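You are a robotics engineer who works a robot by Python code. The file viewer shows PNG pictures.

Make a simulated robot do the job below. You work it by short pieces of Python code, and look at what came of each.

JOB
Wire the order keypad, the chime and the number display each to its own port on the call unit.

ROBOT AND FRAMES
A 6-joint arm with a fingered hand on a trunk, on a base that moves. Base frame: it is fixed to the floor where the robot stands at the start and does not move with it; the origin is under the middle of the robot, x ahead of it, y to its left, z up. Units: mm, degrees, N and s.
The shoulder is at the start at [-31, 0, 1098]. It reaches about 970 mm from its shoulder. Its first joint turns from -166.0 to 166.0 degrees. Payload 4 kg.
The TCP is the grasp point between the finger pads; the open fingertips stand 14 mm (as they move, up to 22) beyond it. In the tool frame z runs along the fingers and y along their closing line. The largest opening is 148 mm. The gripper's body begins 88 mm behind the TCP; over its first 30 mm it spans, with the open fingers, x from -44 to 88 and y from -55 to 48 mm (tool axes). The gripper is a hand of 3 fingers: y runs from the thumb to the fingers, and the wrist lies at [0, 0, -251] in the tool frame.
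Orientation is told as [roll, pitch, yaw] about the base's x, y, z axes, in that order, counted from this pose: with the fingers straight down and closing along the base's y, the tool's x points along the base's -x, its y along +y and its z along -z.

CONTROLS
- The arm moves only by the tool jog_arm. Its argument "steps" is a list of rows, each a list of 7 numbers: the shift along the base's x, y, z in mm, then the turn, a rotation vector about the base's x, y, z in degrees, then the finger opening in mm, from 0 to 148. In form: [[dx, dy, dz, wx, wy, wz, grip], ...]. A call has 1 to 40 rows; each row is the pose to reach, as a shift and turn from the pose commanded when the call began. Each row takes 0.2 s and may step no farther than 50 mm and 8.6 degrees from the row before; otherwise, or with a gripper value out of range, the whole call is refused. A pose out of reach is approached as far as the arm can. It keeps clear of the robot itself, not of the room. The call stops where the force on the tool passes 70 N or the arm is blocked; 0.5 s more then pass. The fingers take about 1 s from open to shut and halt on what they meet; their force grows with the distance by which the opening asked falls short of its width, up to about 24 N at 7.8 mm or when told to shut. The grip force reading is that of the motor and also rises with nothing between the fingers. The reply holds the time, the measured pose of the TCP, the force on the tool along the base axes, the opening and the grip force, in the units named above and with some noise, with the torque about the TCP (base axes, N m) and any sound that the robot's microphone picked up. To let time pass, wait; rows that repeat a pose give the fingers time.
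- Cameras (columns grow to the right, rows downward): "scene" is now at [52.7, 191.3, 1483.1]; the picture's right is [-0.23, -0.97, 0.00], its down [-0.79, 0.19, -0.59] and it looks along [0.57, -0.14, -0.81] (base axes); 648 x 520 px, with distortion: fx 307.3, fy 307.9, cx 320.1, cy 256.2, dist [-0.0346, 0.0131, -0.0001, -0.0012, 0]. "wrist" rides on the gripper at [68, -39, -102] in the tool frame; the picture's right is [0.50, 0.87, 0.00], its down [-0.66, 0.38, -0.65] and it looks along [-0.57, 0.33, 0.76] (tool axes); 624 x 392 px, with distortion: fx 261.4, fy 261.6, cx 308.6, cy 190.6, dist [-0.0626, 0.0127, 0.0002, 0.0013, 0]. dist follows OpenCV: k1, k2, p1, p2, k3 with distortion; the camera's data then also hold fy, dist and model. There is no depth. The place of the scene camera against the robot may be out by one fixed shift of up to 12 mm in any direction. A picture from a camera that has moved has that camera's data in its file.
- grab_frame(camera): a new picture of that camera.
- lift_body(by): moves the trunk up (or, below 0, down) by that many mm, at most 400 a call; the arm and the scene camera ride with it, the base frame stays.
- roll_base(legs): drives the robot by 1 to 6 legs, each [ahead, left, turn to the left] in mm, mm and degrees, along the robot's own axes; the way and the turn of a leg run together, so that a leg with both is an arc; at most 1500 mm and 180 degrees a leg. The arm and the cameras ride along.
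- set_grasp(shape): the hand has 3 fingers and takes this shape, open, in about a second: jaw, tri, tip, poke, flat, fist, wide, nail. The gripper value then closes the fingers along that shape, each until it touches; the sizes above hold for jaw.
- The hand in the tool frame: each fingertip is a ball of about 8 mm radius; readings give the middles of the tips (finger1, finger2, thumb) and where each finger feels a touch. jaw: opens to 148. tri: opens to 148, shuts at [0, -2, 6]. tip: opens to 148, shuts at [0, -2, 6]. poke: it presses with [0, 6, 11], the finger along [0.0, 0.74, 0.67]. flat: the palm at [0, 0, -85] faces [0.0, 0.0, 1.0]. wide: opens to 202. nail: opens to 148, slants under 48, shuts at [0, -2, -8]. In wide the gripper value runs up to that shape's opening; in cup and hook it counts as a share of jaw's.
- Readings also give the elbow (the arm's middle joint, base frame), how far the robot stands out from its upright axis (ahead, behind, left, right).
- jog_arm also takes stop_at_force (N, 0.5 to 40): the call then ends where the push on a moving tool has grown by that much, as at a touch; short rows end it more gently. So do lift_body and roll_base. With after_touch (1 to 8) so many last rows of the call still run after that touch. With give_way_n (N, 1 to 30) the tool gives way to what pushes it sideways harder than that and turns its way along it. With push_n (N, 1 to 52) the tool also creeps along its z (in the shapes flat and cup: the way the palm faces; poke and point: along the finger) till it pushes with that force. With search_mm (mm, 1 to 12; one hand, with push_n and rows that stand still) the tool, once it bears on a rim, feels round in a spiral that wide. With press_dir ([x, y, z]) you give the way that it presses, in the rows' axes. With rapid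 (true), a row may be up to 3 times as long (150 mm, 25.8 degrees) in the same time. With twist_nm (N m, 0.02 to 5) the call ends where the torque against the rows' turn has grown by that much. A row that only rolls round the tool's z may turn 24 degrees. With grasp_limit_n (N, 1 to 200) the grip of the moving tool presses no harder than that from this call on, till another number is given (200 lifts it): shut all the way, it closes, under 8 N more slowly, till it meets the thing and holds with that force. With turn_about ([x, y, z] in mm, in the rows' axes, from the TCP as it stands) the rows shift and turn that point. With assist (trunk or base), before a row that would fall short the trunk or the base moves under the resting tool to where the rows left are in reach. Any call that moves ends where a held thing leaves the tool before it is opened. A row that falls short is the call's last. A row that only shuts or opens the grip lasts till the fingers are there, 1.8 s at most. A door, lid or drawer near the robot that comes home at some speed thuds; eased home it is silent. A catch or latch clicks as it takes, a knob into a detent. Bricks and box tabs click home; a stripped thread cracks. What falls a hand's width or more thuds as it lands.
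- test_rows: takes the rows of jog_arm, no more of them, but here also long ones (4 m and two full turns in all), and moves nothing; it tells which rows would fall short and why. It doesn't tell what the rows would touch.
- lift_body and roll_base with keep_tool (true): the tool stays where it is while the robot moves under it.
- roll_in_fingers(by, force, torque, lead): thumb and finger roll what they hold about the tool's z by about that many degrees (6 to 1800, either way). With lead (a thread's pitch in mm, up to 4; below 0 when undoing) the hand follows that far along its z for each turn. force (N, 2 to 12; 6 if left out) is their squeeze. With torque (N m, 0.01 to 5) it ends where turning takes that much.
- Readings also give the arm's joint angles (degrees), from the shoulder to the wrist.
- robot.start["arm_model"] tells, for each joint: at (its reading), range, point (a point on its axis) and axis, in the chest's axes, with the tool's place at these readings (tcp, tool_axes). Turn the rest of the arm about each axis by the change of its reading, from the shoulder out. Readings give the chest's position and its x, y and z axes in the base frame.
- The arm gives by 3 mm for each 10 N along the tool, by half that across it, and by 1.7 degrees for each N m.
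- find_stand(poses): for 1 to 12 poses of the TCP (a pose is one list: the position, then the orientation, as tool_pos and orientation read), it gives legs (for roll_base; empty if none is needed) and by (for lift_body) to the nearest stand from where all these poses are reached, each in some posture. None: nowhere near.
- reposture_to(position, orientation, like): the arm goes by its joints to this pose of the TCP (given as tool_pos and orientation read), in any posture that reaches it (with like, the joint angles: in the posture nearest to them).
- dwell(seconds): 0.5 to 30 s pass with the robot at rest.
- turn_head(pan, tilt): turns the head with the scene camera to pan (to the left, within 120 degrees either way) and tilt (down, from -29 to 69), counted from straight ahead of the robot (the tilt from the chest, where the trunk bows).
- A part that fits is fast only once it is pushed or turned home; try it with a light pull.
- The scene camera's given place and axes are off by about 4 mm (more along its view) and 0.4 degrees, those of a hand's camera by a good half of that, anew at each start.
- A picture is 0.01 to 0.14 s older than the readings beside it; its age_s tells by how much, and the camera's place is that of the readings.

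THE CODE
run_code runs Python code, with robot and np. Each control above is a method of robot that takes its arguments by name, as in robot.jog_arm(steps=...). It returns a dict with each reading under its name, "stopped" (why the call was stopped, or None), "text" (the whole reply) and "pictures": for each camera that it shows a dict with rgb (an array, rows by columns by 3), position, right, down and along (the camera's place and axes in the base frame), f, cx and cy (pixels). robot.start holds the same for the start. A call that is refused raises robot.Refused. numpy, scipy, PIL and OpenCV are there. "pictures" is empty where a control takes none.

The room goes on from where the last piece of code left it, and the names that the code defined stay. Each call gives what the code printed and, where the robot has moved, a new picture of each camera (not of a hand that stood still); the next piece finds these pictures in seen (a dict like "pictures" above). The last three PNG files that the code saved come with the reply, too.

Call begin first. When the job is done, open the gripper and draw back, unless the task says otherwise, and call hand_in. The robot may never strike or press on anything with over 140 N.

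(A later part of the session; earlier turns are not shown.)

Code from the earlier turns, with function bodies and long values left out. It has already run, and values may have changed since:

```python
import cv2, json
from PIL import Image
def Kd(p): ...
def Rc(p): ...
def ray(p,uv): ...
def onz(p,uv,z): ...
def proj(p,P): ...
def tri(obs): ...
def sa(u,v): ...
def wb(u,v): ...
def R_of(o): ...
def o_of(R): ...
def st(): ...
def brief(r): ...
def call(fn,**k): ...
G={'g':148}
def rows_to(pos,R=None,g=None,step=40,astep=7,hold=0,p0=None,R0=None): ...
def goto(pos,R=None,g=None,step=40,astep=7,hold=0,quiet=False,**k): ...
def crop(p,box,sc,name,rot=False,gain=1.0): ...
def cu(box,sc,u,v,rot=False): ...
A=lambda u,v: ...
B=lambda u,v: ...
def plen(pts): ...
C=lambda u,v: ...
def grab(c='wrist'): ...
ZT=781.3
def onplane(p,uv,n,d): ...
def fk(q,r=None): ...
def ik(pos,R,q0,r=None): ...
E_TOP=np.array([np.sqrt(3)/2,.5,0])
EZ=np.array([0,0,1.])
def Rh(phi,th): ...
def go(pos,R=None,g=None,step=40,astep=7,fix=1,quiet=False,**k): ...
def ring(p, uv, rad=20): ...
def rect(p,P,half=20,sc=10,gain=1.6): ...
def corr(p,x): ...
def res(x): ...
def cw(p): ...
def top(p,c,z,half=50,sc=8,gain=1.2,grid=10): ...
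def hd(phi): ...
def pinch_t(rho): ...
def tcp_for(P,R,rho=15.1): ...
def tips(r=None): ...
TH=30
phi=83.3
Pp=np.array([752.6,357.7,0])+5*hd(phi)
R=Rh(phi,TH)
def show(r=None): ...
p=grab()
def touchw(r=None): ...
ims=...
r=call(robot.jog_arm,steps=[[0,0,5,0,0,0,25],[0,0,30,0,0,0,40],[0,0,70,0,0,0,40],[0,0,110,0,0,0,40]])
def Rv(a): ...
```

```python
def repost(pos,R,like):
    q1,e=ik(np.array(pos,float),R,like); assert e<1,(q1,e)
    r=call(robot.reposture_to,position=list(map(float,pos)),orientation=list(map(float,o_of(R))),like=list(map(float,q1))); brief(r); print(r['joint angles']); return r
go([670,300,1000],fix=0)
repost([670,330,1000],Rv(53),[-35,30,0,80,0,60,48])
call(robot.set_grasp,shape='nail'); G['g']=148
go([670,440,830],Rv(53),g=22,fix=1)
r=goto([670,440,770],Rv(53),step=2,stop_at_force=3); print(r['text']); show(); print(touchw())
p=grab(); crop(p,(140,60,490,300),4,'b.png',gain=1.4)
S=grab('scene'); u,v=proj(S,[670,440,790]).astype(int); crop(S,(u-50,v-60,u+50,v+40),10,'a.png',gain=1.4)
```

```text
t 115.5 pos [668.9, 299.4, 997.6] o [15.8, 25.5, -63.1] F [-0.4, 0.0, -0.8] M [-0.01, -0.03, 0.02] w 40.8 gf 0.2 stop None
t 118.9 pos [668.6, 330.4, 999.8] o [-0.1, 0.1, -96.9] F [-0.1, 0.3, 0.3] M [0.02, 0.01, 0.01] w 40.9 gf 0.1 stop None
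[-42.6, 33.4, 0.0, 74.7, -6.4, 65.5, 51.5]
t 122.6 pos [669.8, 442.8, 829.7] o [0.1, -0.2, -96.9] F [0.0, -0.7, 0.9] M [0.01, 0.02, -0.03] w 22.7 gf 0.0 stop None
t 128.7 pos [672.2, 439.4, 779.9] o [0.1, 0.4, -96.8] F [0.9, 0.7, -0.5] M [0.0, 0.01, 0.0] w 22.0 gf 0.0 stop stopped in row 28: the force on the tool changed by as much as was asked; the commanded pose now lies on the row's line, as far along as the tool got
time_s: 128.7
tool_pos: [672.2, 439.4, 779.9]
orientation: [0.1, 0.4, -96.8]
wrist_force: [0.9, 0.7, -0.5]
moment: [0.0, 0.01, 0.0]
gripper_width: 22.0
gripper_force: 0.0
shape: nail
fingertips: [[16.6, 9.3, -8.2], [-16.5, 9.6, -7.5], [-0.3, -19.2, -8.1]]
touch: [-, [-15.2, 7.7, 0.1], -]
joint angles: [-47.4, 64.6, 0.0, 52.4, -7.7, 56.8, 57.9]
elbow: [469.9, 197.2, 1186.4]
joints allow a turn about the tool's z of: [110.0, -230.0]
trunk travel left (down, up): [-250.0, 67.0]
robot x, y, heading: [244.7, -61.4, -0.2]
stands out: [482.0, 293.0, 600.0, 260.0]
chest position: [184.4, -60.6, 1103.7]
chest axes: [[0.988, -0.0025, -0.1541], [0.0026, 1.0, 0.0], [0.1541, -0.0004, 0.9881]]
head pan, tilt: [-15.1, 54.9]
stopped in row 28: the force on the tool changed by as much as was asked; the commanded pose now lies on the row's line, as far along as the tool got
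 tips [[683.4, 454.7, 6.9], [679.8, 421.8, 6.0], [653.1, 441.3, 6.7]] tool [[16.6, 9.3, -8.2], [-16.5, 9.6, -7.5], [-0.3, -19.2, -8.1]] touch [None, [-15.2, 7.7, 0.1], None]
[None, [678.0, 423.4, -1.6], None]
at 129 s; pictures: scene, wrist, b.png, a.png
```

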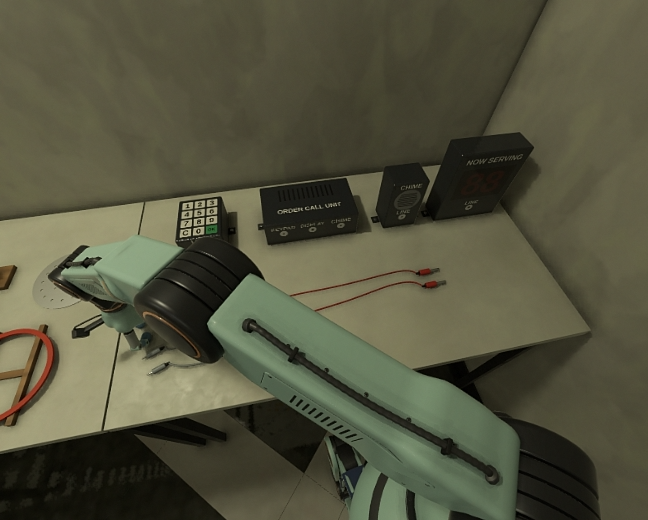

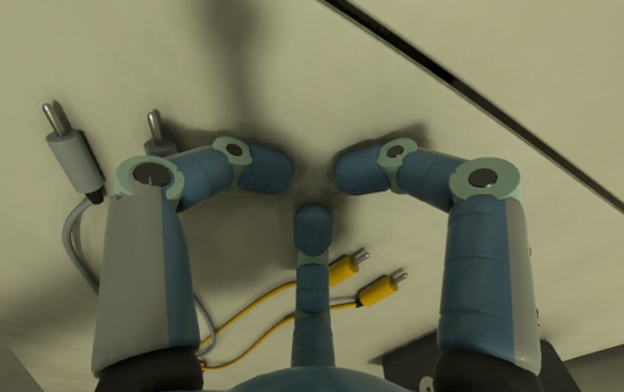

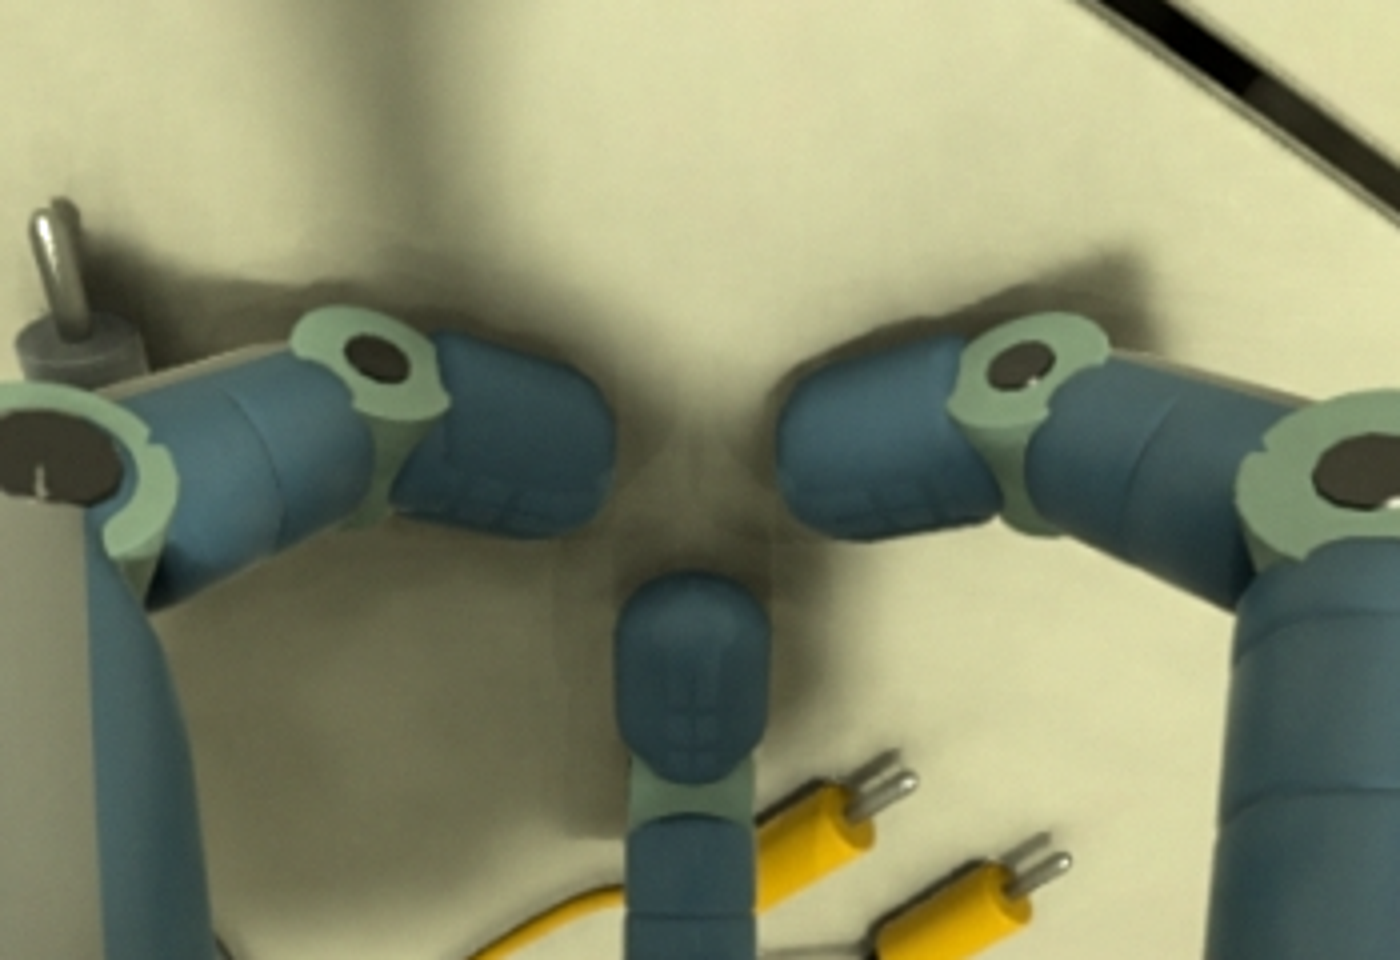

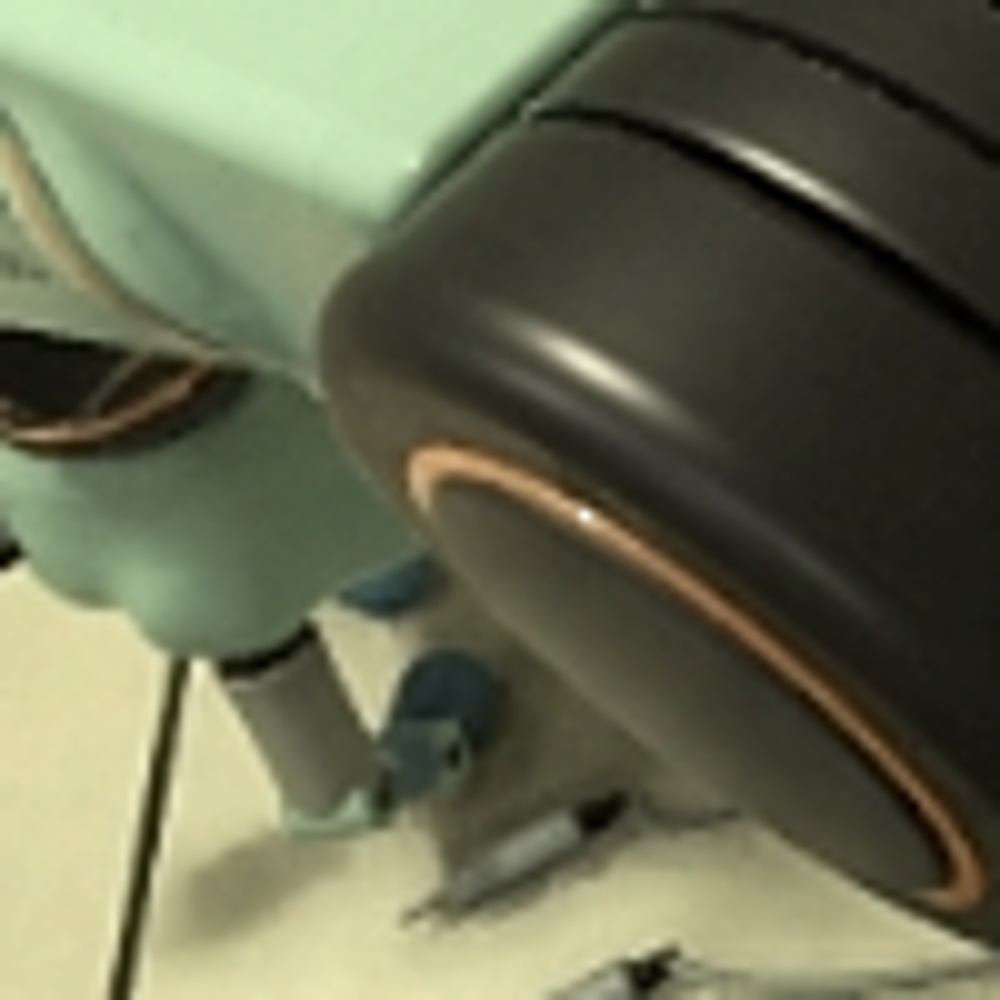

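```python
go([672,440,830],Rv(53),fix=0)
go([752,372,820],Rv(53),g=60,fix=1)
call(robot.dwell,seconds=.5); p=grab()
Image.fromarray(top(cw(p),(745,375),ZT+5)).save('a.png')
```

```text
t 129.6 pos [670.4, 441.0, 826.3] o [-0.5, -0.1, -97.3] F [0.4, 0.4, 0.1] M [-0.01, -0.01, 0.0] w 22.0 gf 0.0 stop None
t 131.5 pos [752.0, 371.9, 818.8] o [-0.1, 0.0, -96.8] F [-0.8, -0.4, 0.1] M [0.0, -0.02, -0.03] w 59.2 gf 0.0 stop None
at 132 s; pictures: scene, wrist, a.png
```

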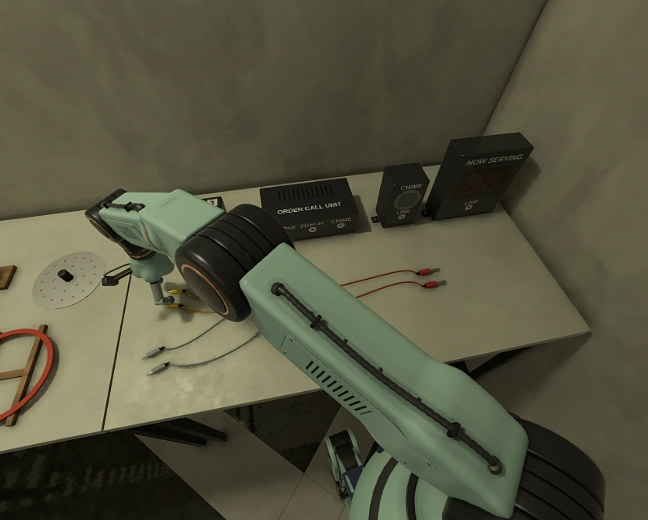

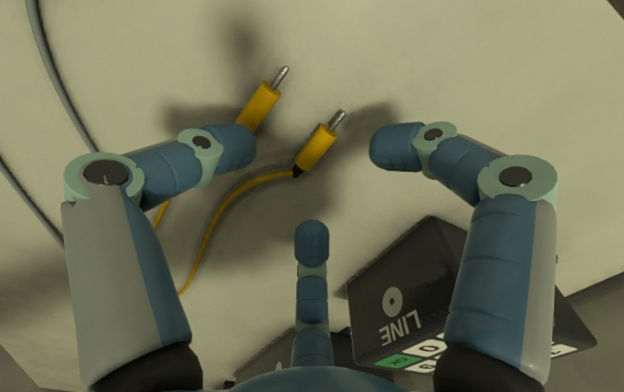

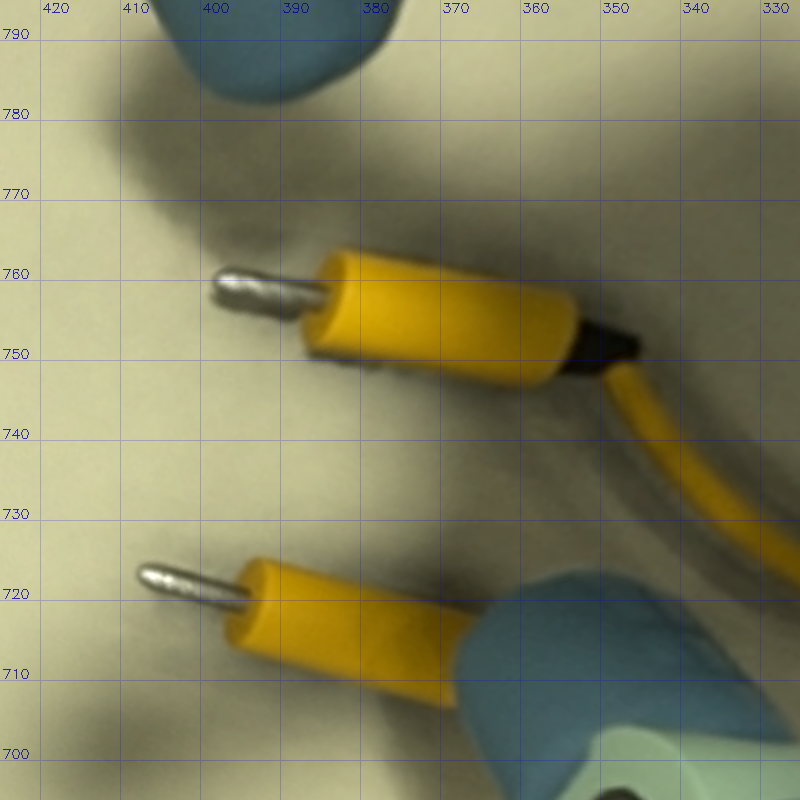

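```python
phi=81.2; mid=np.array([753,356,0])+13*hd(phi)
R=Rv(phi+30)
c=mid+4.8*hd(phi+90); c[2]=780
go(c+[0,0,30],R,g=26,fix=1)
go(c+[0,0,14],R,g=26,fix=2)
r=goto(c+[0,0,-4],R,step=1.5,stop_at_force=3); show(); print(touchw())
ims=[grab()['rgb']]
r=call(robot.jog_arm,steps=[[0,0,0,0,0,0,26]]*3,push_n=3); brief(r); show(); print(touchw())
r=call(robot.jog_arm,steps=[[0,0,0,0,0,0,0]]*4,push_n=3,grasp_limit_n=5); brief(r); show(); print(touchw()); G['g']=0
ims.append(grab()['rgb'])
r=call(robot.jog_arm,steps=[[0,0,8,0,0,0,0],[0,0,8,0,0,0,0]]); brief(r); show(); print(touchw())
ims.append(grab()['rgb'])
def sheet(ims,name='b.png',box=(200,90,420,250),sc=4,gain=1.5):
    x0,y0,x1,y1=box
    ims=[cv2.resize(np.clip(i[y0:y1,x0:x1]*gain,0,255).astype(np.uint8),None,fx=sc,fy=sc,interpolation=cv2.INTER_CUBIC) for i in ims]
    if len(ims)%2 and len(ims)>1: ims.append(ims[-1]*0)
    Image.fromarray(np.vstack([np.hstack(ims[i:i+2]) for i in range(0,len(ims),2)])).save(name)
sheet(ims)
```

```text
t 134.8 pos [749.9, 370.1, 809.0] o [0.0, 0.1, -38.6] F [0.0, 0.6, 0.0] M [0.01, 0.03, 0.03] w 25.3 gf 0.0 stop None
t 136.3 pos [750.5, 367.8, 793.0] o [0.4, 0.3, -38.5] F [-1.0, -0.1, -0.8] M [-0.01, 0.01, 0.0] w 25.3 gf 0.1 stop None
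t 139.1 pos [750.5, 369.6, 780.2] o [-0.1, 0.1, -38.6] F [0.3, 0.1, 1.2] M [-0.04, 0.02, -0.01] w 25.9 gf 0.0 stop stopped in row 11: the force on the tool changed by as much as was asked; the commanded pose now lies on the row's line, as far along as the tool got
 tips [[743.1, 388.4, 6.7], [771.7, 367.4, 6.9], [737.2, 353.2, 8.1]] tool [[17.5, 10.1, -7.8], [-17.9, 11.5, -8.1], [0.2, -21.1, -9.2]] touch None
[]
t 140.2 pos [750.6, 369.7, 780.0] o [-0.1, 0.1, -38.6] F [-0.2, -0.3, 4.8] M [-0.04, 0.01, 0.03] w 26.3 gf 0.1 stop None
 tips [[743.2, 388.5, 6.5], [771.8, 367.5, 6.7], [737.3, 353.3, 7.9]] tool [[17.5, 10.1, -7.8], [-17.9, 11.5, -8.1], [0.2, -21.1, -9.2]] touch [[14.4, 10.4, 0.2], [-16.4, 8.8, -0.2], [0.3, -21.3, 0.3]]
[[745.8, 386.8, -1.5], [768.9, 366.3, -1.1], [737.1, 353.2, -1.6]]
t 141.2 pos [750.7, 369.5, 779.7] o [-0.1, 0.1, -38.7] F [0.7, 0.0, 1.4] M [-0.02, 0.01, -0.04] w 15.4 gf 4.9 stop None
 tips [[744.9, 382.2, 6.8], [766.0, 367.6, 6.7], [741.1, 357.8, 6.6]] tool [[12.5, 6.3, -8.4], [-13.1, 8.1, -8.3], [0.2, -15.1, -8.2]] touch [[6.6, 8.6, -7.9], [-10.5, 5.9, -5.8], [-2.9, -9.7, -7.9]]
[[750.9, 380.3, 6.3], [762.6, 367.5, 4.2], [746.9, 360.1, 6.3]]
t 141.7 pos [751.4, 370.1, 787.7] o [0.1, 0.0, -38.6] F [0.5, 0.8, -0.8] M [0.02, 0.02, 0.02] w 14.5 gf 5.5 stop None
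 tips [[744.9, 381.8, 15.5], [765.9, 368.5, 14.1], [741.8, 358.4, 14.6]] tool [[12.4, 5.1, -9.1], [-12.3, 7.8, -7.7], [0.2, -15.1, -8.2]] touch [[6.9, 7.9, -9.1], [-8.6, 6.4, -7.2], [-2.9, -9.8, -7.5]]
[[750.9, 380.6, 15.5], [762.1, 369.7, 13.6], [747.5, 360.6, 13.9]]
at 142 s; pictures: scene, wrist, b.png
```

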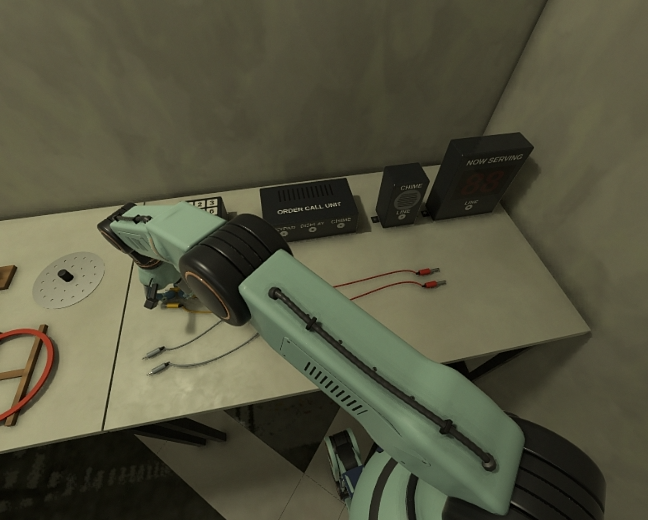

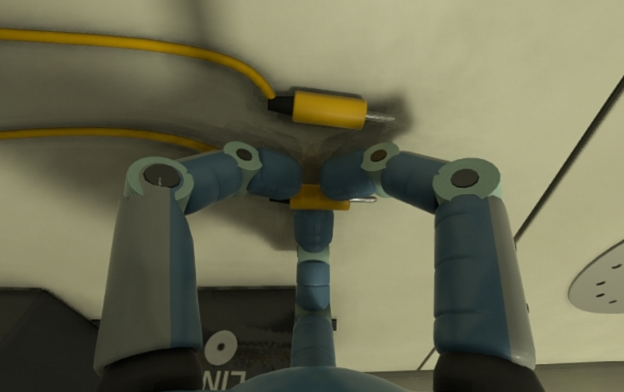

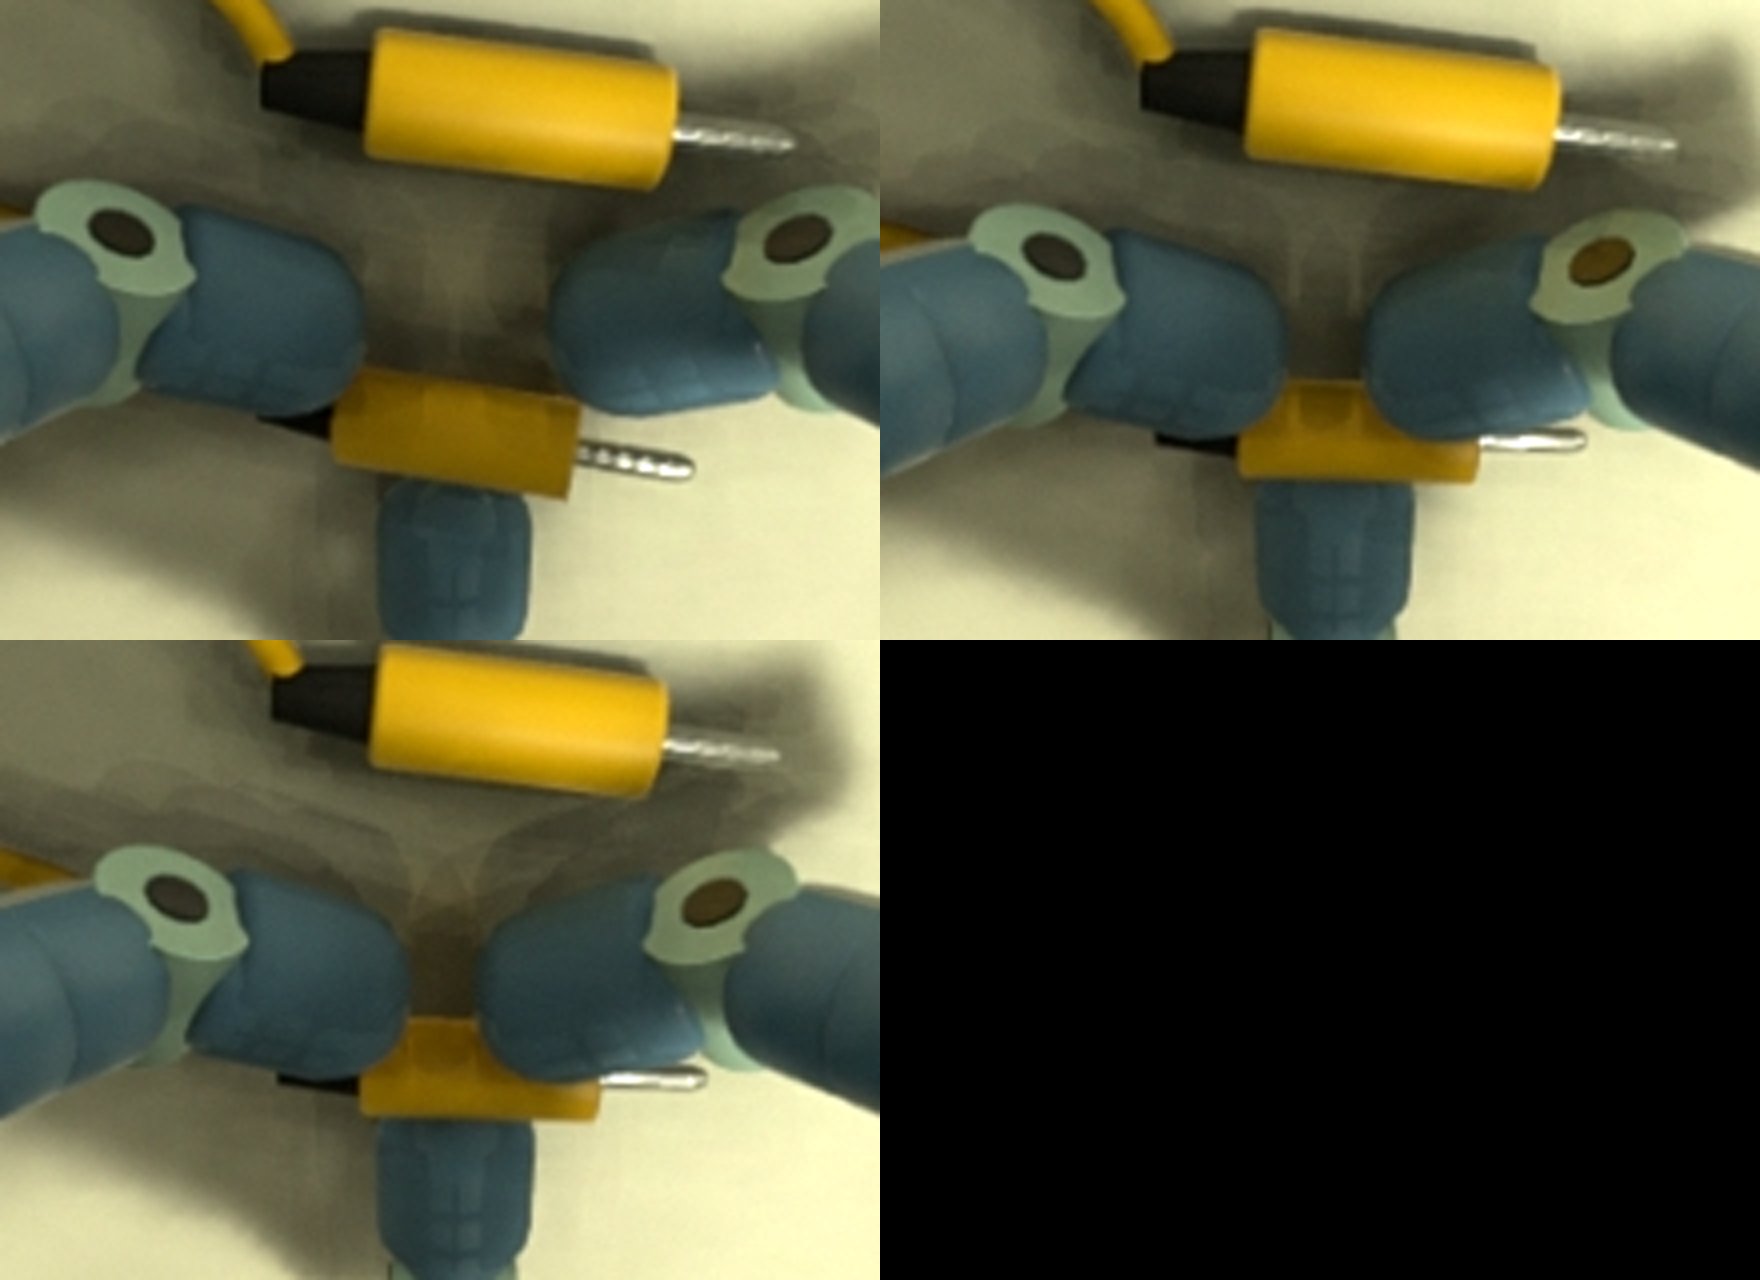

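```python
ZT=780.0
r=call(robot.jog_arm,steps=[[0,0,-2,0,0,0,0],[0,0,-4,0,0,0,0],[0,0,-6,0,0,0,0],[0,0,-7.3,0,0,0,0]]); brief(r)
r=call(robot.jog_arm,steps=[[0,0,0,0,0,0,22],[0,0,0,0,0,0,27]]); G['g']=27
go(np.array(st()['tool_pos'])+[0,0,35],fix=0)
def pinch_n(rho): return -0.5*rho*E_TOP-8*EZ
def tcp_n(P,R,rho=13): return np.array(P,float)-R@pinch_n(rho)
TH=35; R=Rh(82,TH); Pp=np.array([754,363,788.])
print(ik(tcp_n(Pp,R),R,st()['joint angles']))
go(tcp_n(Pp+[0,0,35],R),R,g=60,fix=1)
call(robot.dwell,seconds=.5); p=grab(); print(st()['joint angles'])
Image.fromarray(top(cw(p),(745,375),ZT+6)).save('a.png')
```

```text
t 146.6 pos [750.4, 369.8, 779.3] o [0.0, 0.0, -38.6] F [0.8, 0.5, 2.8] M [-0.02, -0.02, -0.01] w 14.4 gf 5.2 stop None
t 148.8 pos [750.1, 369.6, 779.2] o [0.0, 0.0, -38.6] F [-0.5, 0.6, 2.1] M [-0.02, 0.0, 0.03] w 26.2 gf 0.0 stop stopped in row 1: the held thing left the tool; the commanded pose is now the measured one
(array([-28.8,  55.2,   0. ,  78.3,  56.1,  28.8, -42.3]), 0.0)
t 151.4 pos [753.0, 372.0, 820.3] o [19.2, 30.1, -63.2] F [0.0, 0.2, -0.6] M [0.0, 0.02, 0.0] w 60.2 gf 0.1 stop None
[-29.1, 50.9, 0.0, 80.3, 53.1, 29.9, -38.3]
at 152 s; pictures: scene, wrist, a.png
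```

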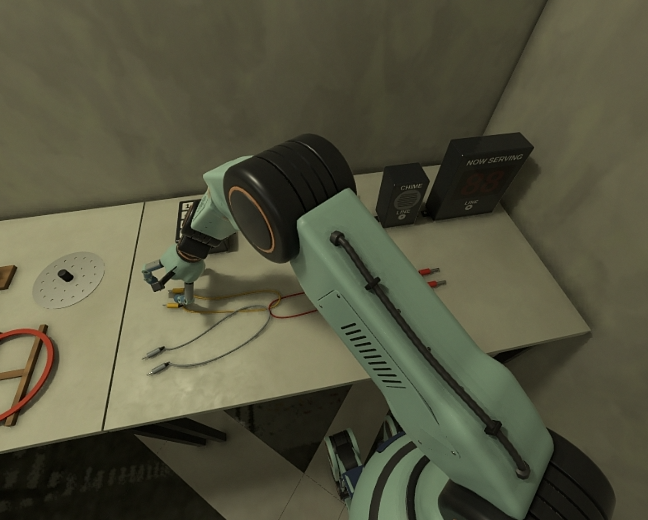

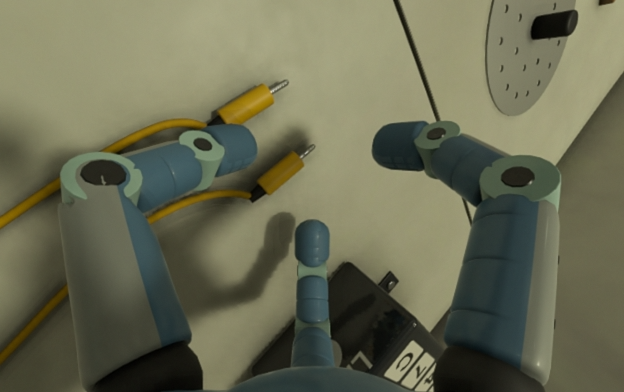

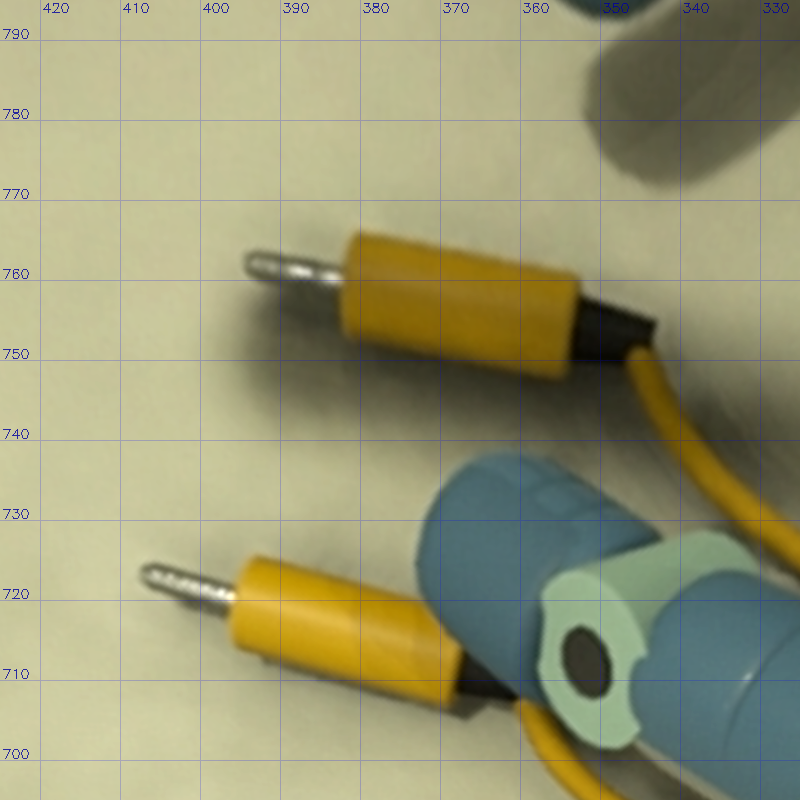

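```python
phi=79.1; Pp=np.array([754.3,353.2,0])+7*hd(phi); Pp[2]=ZT+8
R=Rh(phi,TH)
go(tcp_n(Pp+[0,0,18],R),R,g=21,fix=1)
go(tcp_n(Pp+[0,0,9],R),R,g=21,fix=2)
r=goto(tcp_n(Pp+[0,0,-4],R),R,step=1.2,stop_at_force=3); show(); print(touchw())
r=call(robot.jog_arm,steps=[[0,0,0,0,0,0,21]]*3,push_n=5,press_dir=[0,0,-1]); brief(r); show(); print(touchw())
ims=[grab()['rgb']]
r=call(robot.jog_arm,steps=[[0,0,-1.5,0,0,0,0]]*5,grasp_limit_n=4); brief(r); show(); print(touchw()); G['g']=0
ims.append(grab()['rgb'])
sheet(ims)
```

```text
t 153.6 pos [757.5, 370.7, 801.7] o [19.5, 29.7, -65.2] F [-0.4, -0.1, -0.1] M [0.01, 0.0, -0.03] w 20.3 gf 0.1 stop None
t 155.7 pos [757.4, 370.3, 794.9] o [19.5, 29.7, -65.7] F [0.8, 0.9, -1.1] M [-0.01, -0.02, -0.01] w 20.2 gf 0.0 stop None
t 157.9 pos [757.5, 372.4, 788.8] o [19.1, 29.9, -66.0] F [-0.3, 0.8, 0.5] M [-0.03, -0.01, 0.02] w 20.0 gf 0.0 stop stopped in row 8: the force on the tool changed by as much as was asked; the commanded pose now lies on the row's line, as far along as the tool got
 tips [[759.2, 381.9, 25.8], [770.0, 357.6, 9.8], [739.9, 363.1, 10.3]] tool [[15.4, 8.6, -8.4], [-15.6, 8.4, -7.8], [-0.4, -18.1, -8.3]] touch [None, None, [-3.1, -41.2, -7.0]]
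[None, None, [719.5, 356.3, 1.3]]
t 158.7 pos [757.5, 372.2, 788.3] o [19.2, 29.9, -65.9] F [-0.2, 0.2, 4.9] M [-0.09, 0.03, -0.04] w 20.7 gf 0.2 stop None
 tips [[759.1, 381.7, 25.3], [772.2, 357.3, 10.0], [740.0, 363.3, 10.5]] tool [[15.4, 8.6, -8.4], [-16.1, 10.6, -8.2], [0.2, -17.7, -8.7]] touch [None, [-38.2, 19.1, -6.9], [-4.0, -41.9, -6.8]]
[None, [788.0, 342.6, 0.4], [719.3, 355.3, -0.1]]
t 160.1 pos [757.0, 372.5, 787.8] o [19.2, 29.9, -65.9] F [0.0, -1.1, 5.8] M [-0.07, 0.0, -0.08] w 11.7 gf 4.1 stop None
 tips [[756.9, 375.4, 22.1], [767.3, 361.6, 11.1], [743.6, 364.9, 11.0]] tool [[9.5, 4.7, -10.1], [-10.6, 7.9, -7.7], [0.3, -13.3, -8.4]] touch [[3.1, 3.9, -3.8], [-8.8, 1.6, -2.0], [-5.2, -8.7, -3.1]]
[[759.1, 373.7, 13.6], [761.4, 364.8, 5.5], [750.4, 364.6, 5.3]]
at 160 s; pictures: scene, wrist, b.png
```

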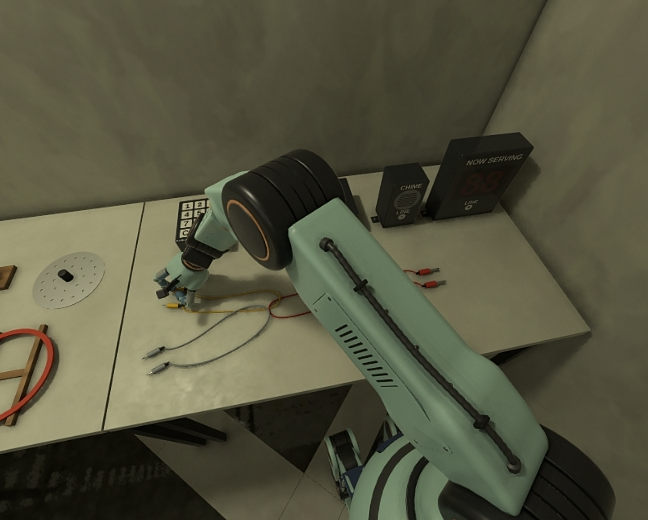

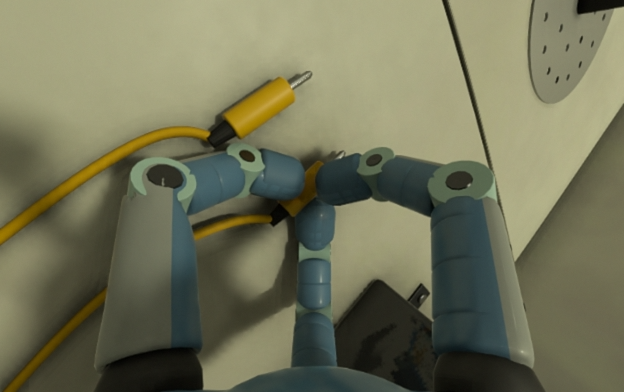

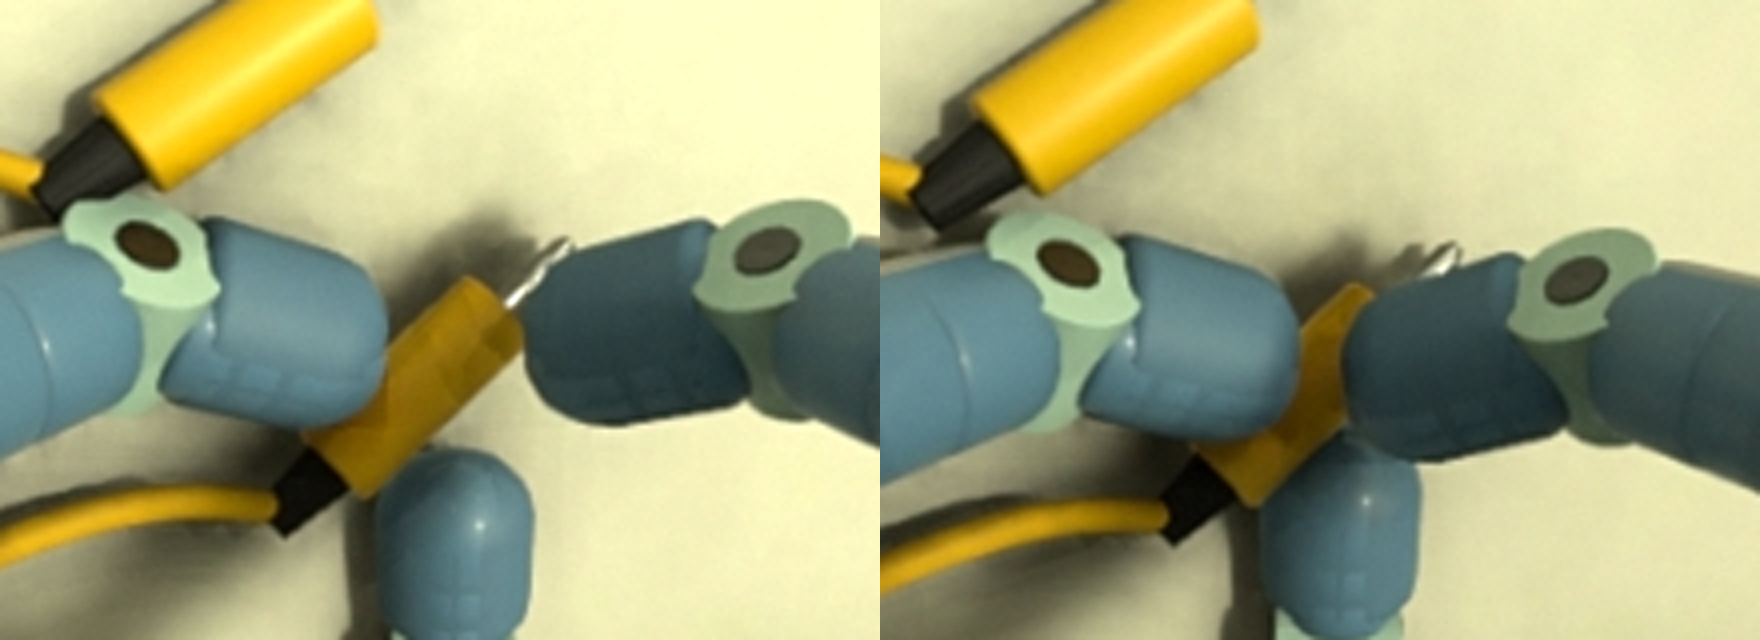

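```python
ims=[]
for dz in (4,4,6,10):
    r=call(robot.jog_arm,steps=[[0,0,dz/2,0,0,0,0],[0,0,dz,0,0,0,0],[0,0,dz,0,0,0,0]]); brief(r); show(); print(touchw()); ims.append(grab()['rgb'])
    if r['stopped']: break
sheet(ims)
```

```text
t 161.0 pos [757.5, 373.1, 787.6] o [19.1, 30.0, -65.8] F [0.0, 0.5, 0.8] M [0.05, -0.01, 0.0] w 10.9 gf 2.9 stop None
 tips [[758.9, 377.7, 21.3], [767.6, 360.9, 9.5], [742.8, 365.3, 9.6]] tool [[10.0, 6.3, -8.5], [-12.3, 7.0, -7.4], [0.1, -14.9, -7.6]] touch [[5.4, 3.9, -1.4], [-10.6, 0.8, -2.2], [-5.6, -9.2, -3.0]]
[[759.1, 377.5, 12.6], [761.8, 363.7, 4.3], [750.6, 364.8, 4.6]]
t 161.9 pos [756.8, 372.6, 792.3] o [19.1, 30.0, -65.8] F [-0.2, -0.2, 0.0] M [-0.02, -0.01, 0.01] w 10.9 gf 3.0 stop None
 tips [[758.2, 377.2, 26.0], [766.9, 360.4, 14.2], [742.1, 364.8, 14.3]] tool [[10.0, 6.3, -8.5], [-12.3, 7.0, -7.4], [0.1, -14.9, -7.6]] touch [None, [-9.7, 1.3, -1.5], [-4.8, -9.4, -3.9]]
[None, [761.3, 364.4, 9.0], [749.4, 364.4, 10.4]]
t 162.7 pos [758.3, 371.6, 798.8] o [19.1, 30.0, -65.8] F [-0.2, 0.2, -0.1] M [-0.02, 0.0, -0.02] w 11.3 gf 3.3 stop None
 tips [[758.9, 374.1, 32.8], [768.4, 359.4, 20.7], [743.6, 363.8, 20.8]] tool [[8.8, 5.1, -10.0], [-12.3, 7.0, -7.4], [0.1, -14.9, -7.6]] touch [None, [-9.3, 0.8, -2.0], [-4.7, -9.6, -4.2]]
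[None, [762.1, 363.3, 16.0], [750.6, 363.2, 17.2]]
t 163.5 pos [757.1, 372.5, 807.8] o [19.1, 30.0, -65.8] F [-0.4, 0.8, 0.2] M [-0.04, -0.01, 0.0] w 11.3 gf 2.5 stop None
 tips [[757.7, 375.0, 41.8], [767.2, 360.3, 29.7], [742.4, 364.7, 29.8]] tool [[8.8, 5.1, -10.0], [-12.3, 7.0, -7.4], [0.1, -14.9, -7.6]] touch [None, [-10.0, 1.7, -3.5], [-4.9, -9.5, -3.8]]
[None, [761.9, 363.0, 26.1], [749.6, 364.2, 25.8]]
at 163 s; pictures: scene, wrist, b.png
```

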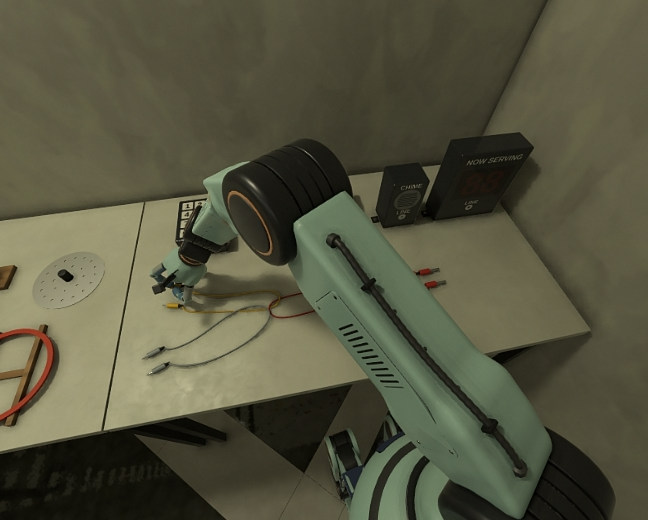

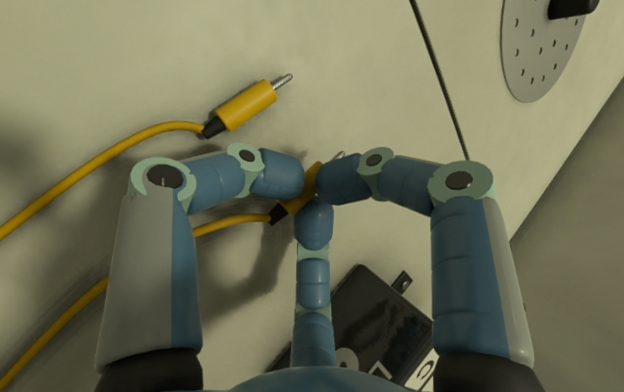

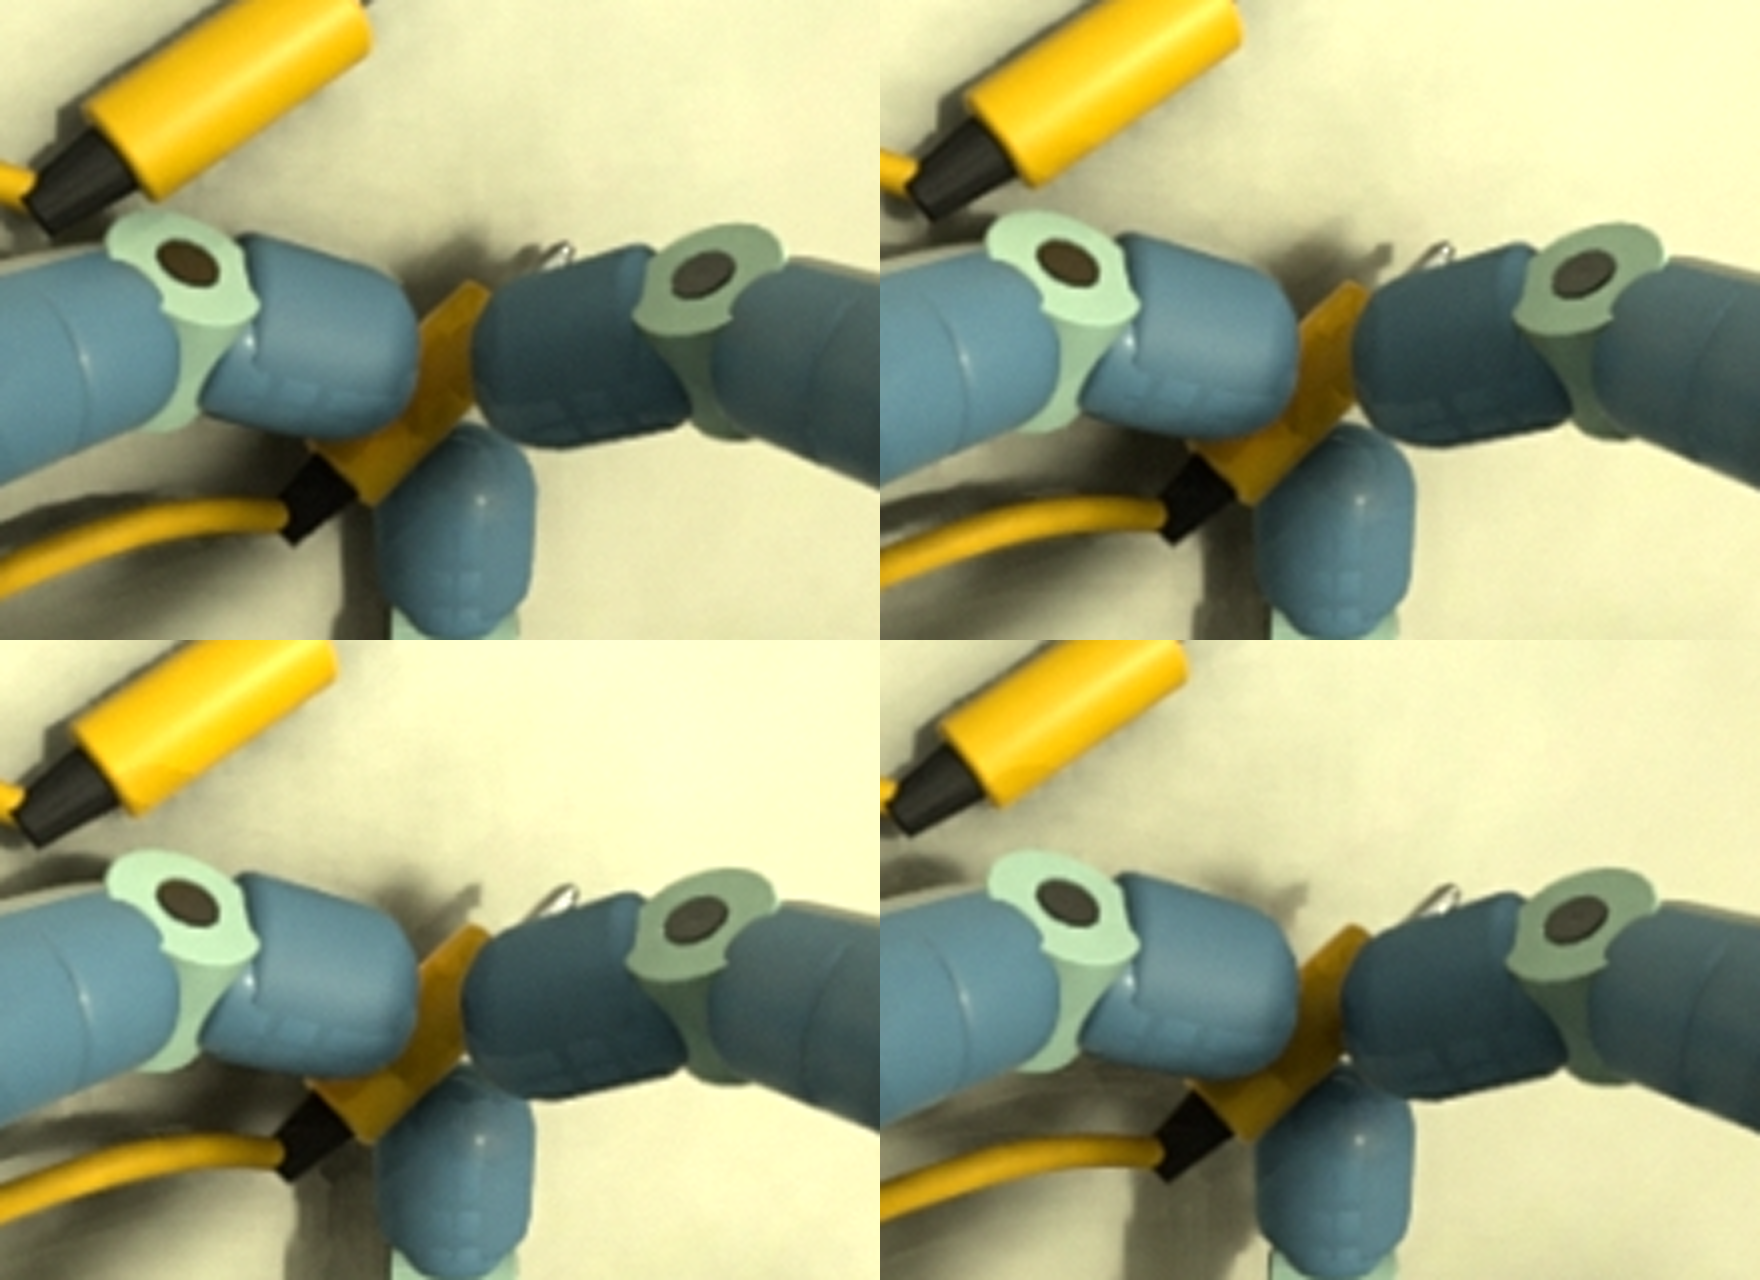

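```python
ims=[]
for f in (7,10,14,20):
    r=call(robot.jog_arm,steps=[[0,0,0,0,0,0,0]]*3,grasp_limit_n=f); brief(r); print(r['fingertips'],r.get('touch')); ims.append(grab()['rgb'])
    if r['stopped']: break
sheet(ims)
```

```text
t 164.1 pos [757.4, 372.4, 807.8] o [19.1, 30.0, -65.8] F [0.2, 0.0, 0.4] M [0.03, 0.03, -0.04] w 11.3 gf 3.5 stop None
[[8.8, 5.1, -10.0], [-12.3, 7.0, -7.4], [0.1, -14.9, -7.6]] [None, [-9.5, 0.6, -3.5], [-5.1, -8.4, -3.8]]
t 165.1 pos [757.4, 372.4, 807.8] o [19.1, 30.0, -65.8] F [-0.1, 0.9, -0.4] M [0.01, 0.01, 0.0] w 9.8 gf 6.8 stop None
[[7.3, 3.2, -10.8], [-12.2, 6.7, -8.3], [0.1, -14.9, -7.6]] [[1.2, 0.5, -3.3], [-9.4, 0.8, -2.0], [-3.7, -9.4, -3.4]]
t 165.9 pos [757.4, 372.4, 807.8] o [19.1, 30.0, -65.8] F [0.5, 1.0, -0.1] M [-0.01, -0.02, -0.03] w 9.2 gf 10.0 stop None
[[5.9, 2.1, -11.8], [-12.2, 6.7, -8.3], [0.4, -12.7, -8.3]] [[1.0, -1.9, -6.3], [-8.3, 1.2, -1.9], [-4.0, -7.5, -3.7]]
t 167.0 pos [757.4, 372.4, 807.8] o [19.1, 30.0, -65.8] F [0.3, 0.1, -0.4] M [-0.03, 0.0, -0.01] w 8.5 gf 14.3 stop None
[[4.0, 1.6, -12.5], [-12.2, 6.7, -8.3], [-0.1, -11.5, -8.7]] [[-0.7, -1.7, -7.3], [-9.1, 1.2, -2.4], [-3.8, -8.0, -5.3]]
at 167 s; pictures: scene, wrist, b.png
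```

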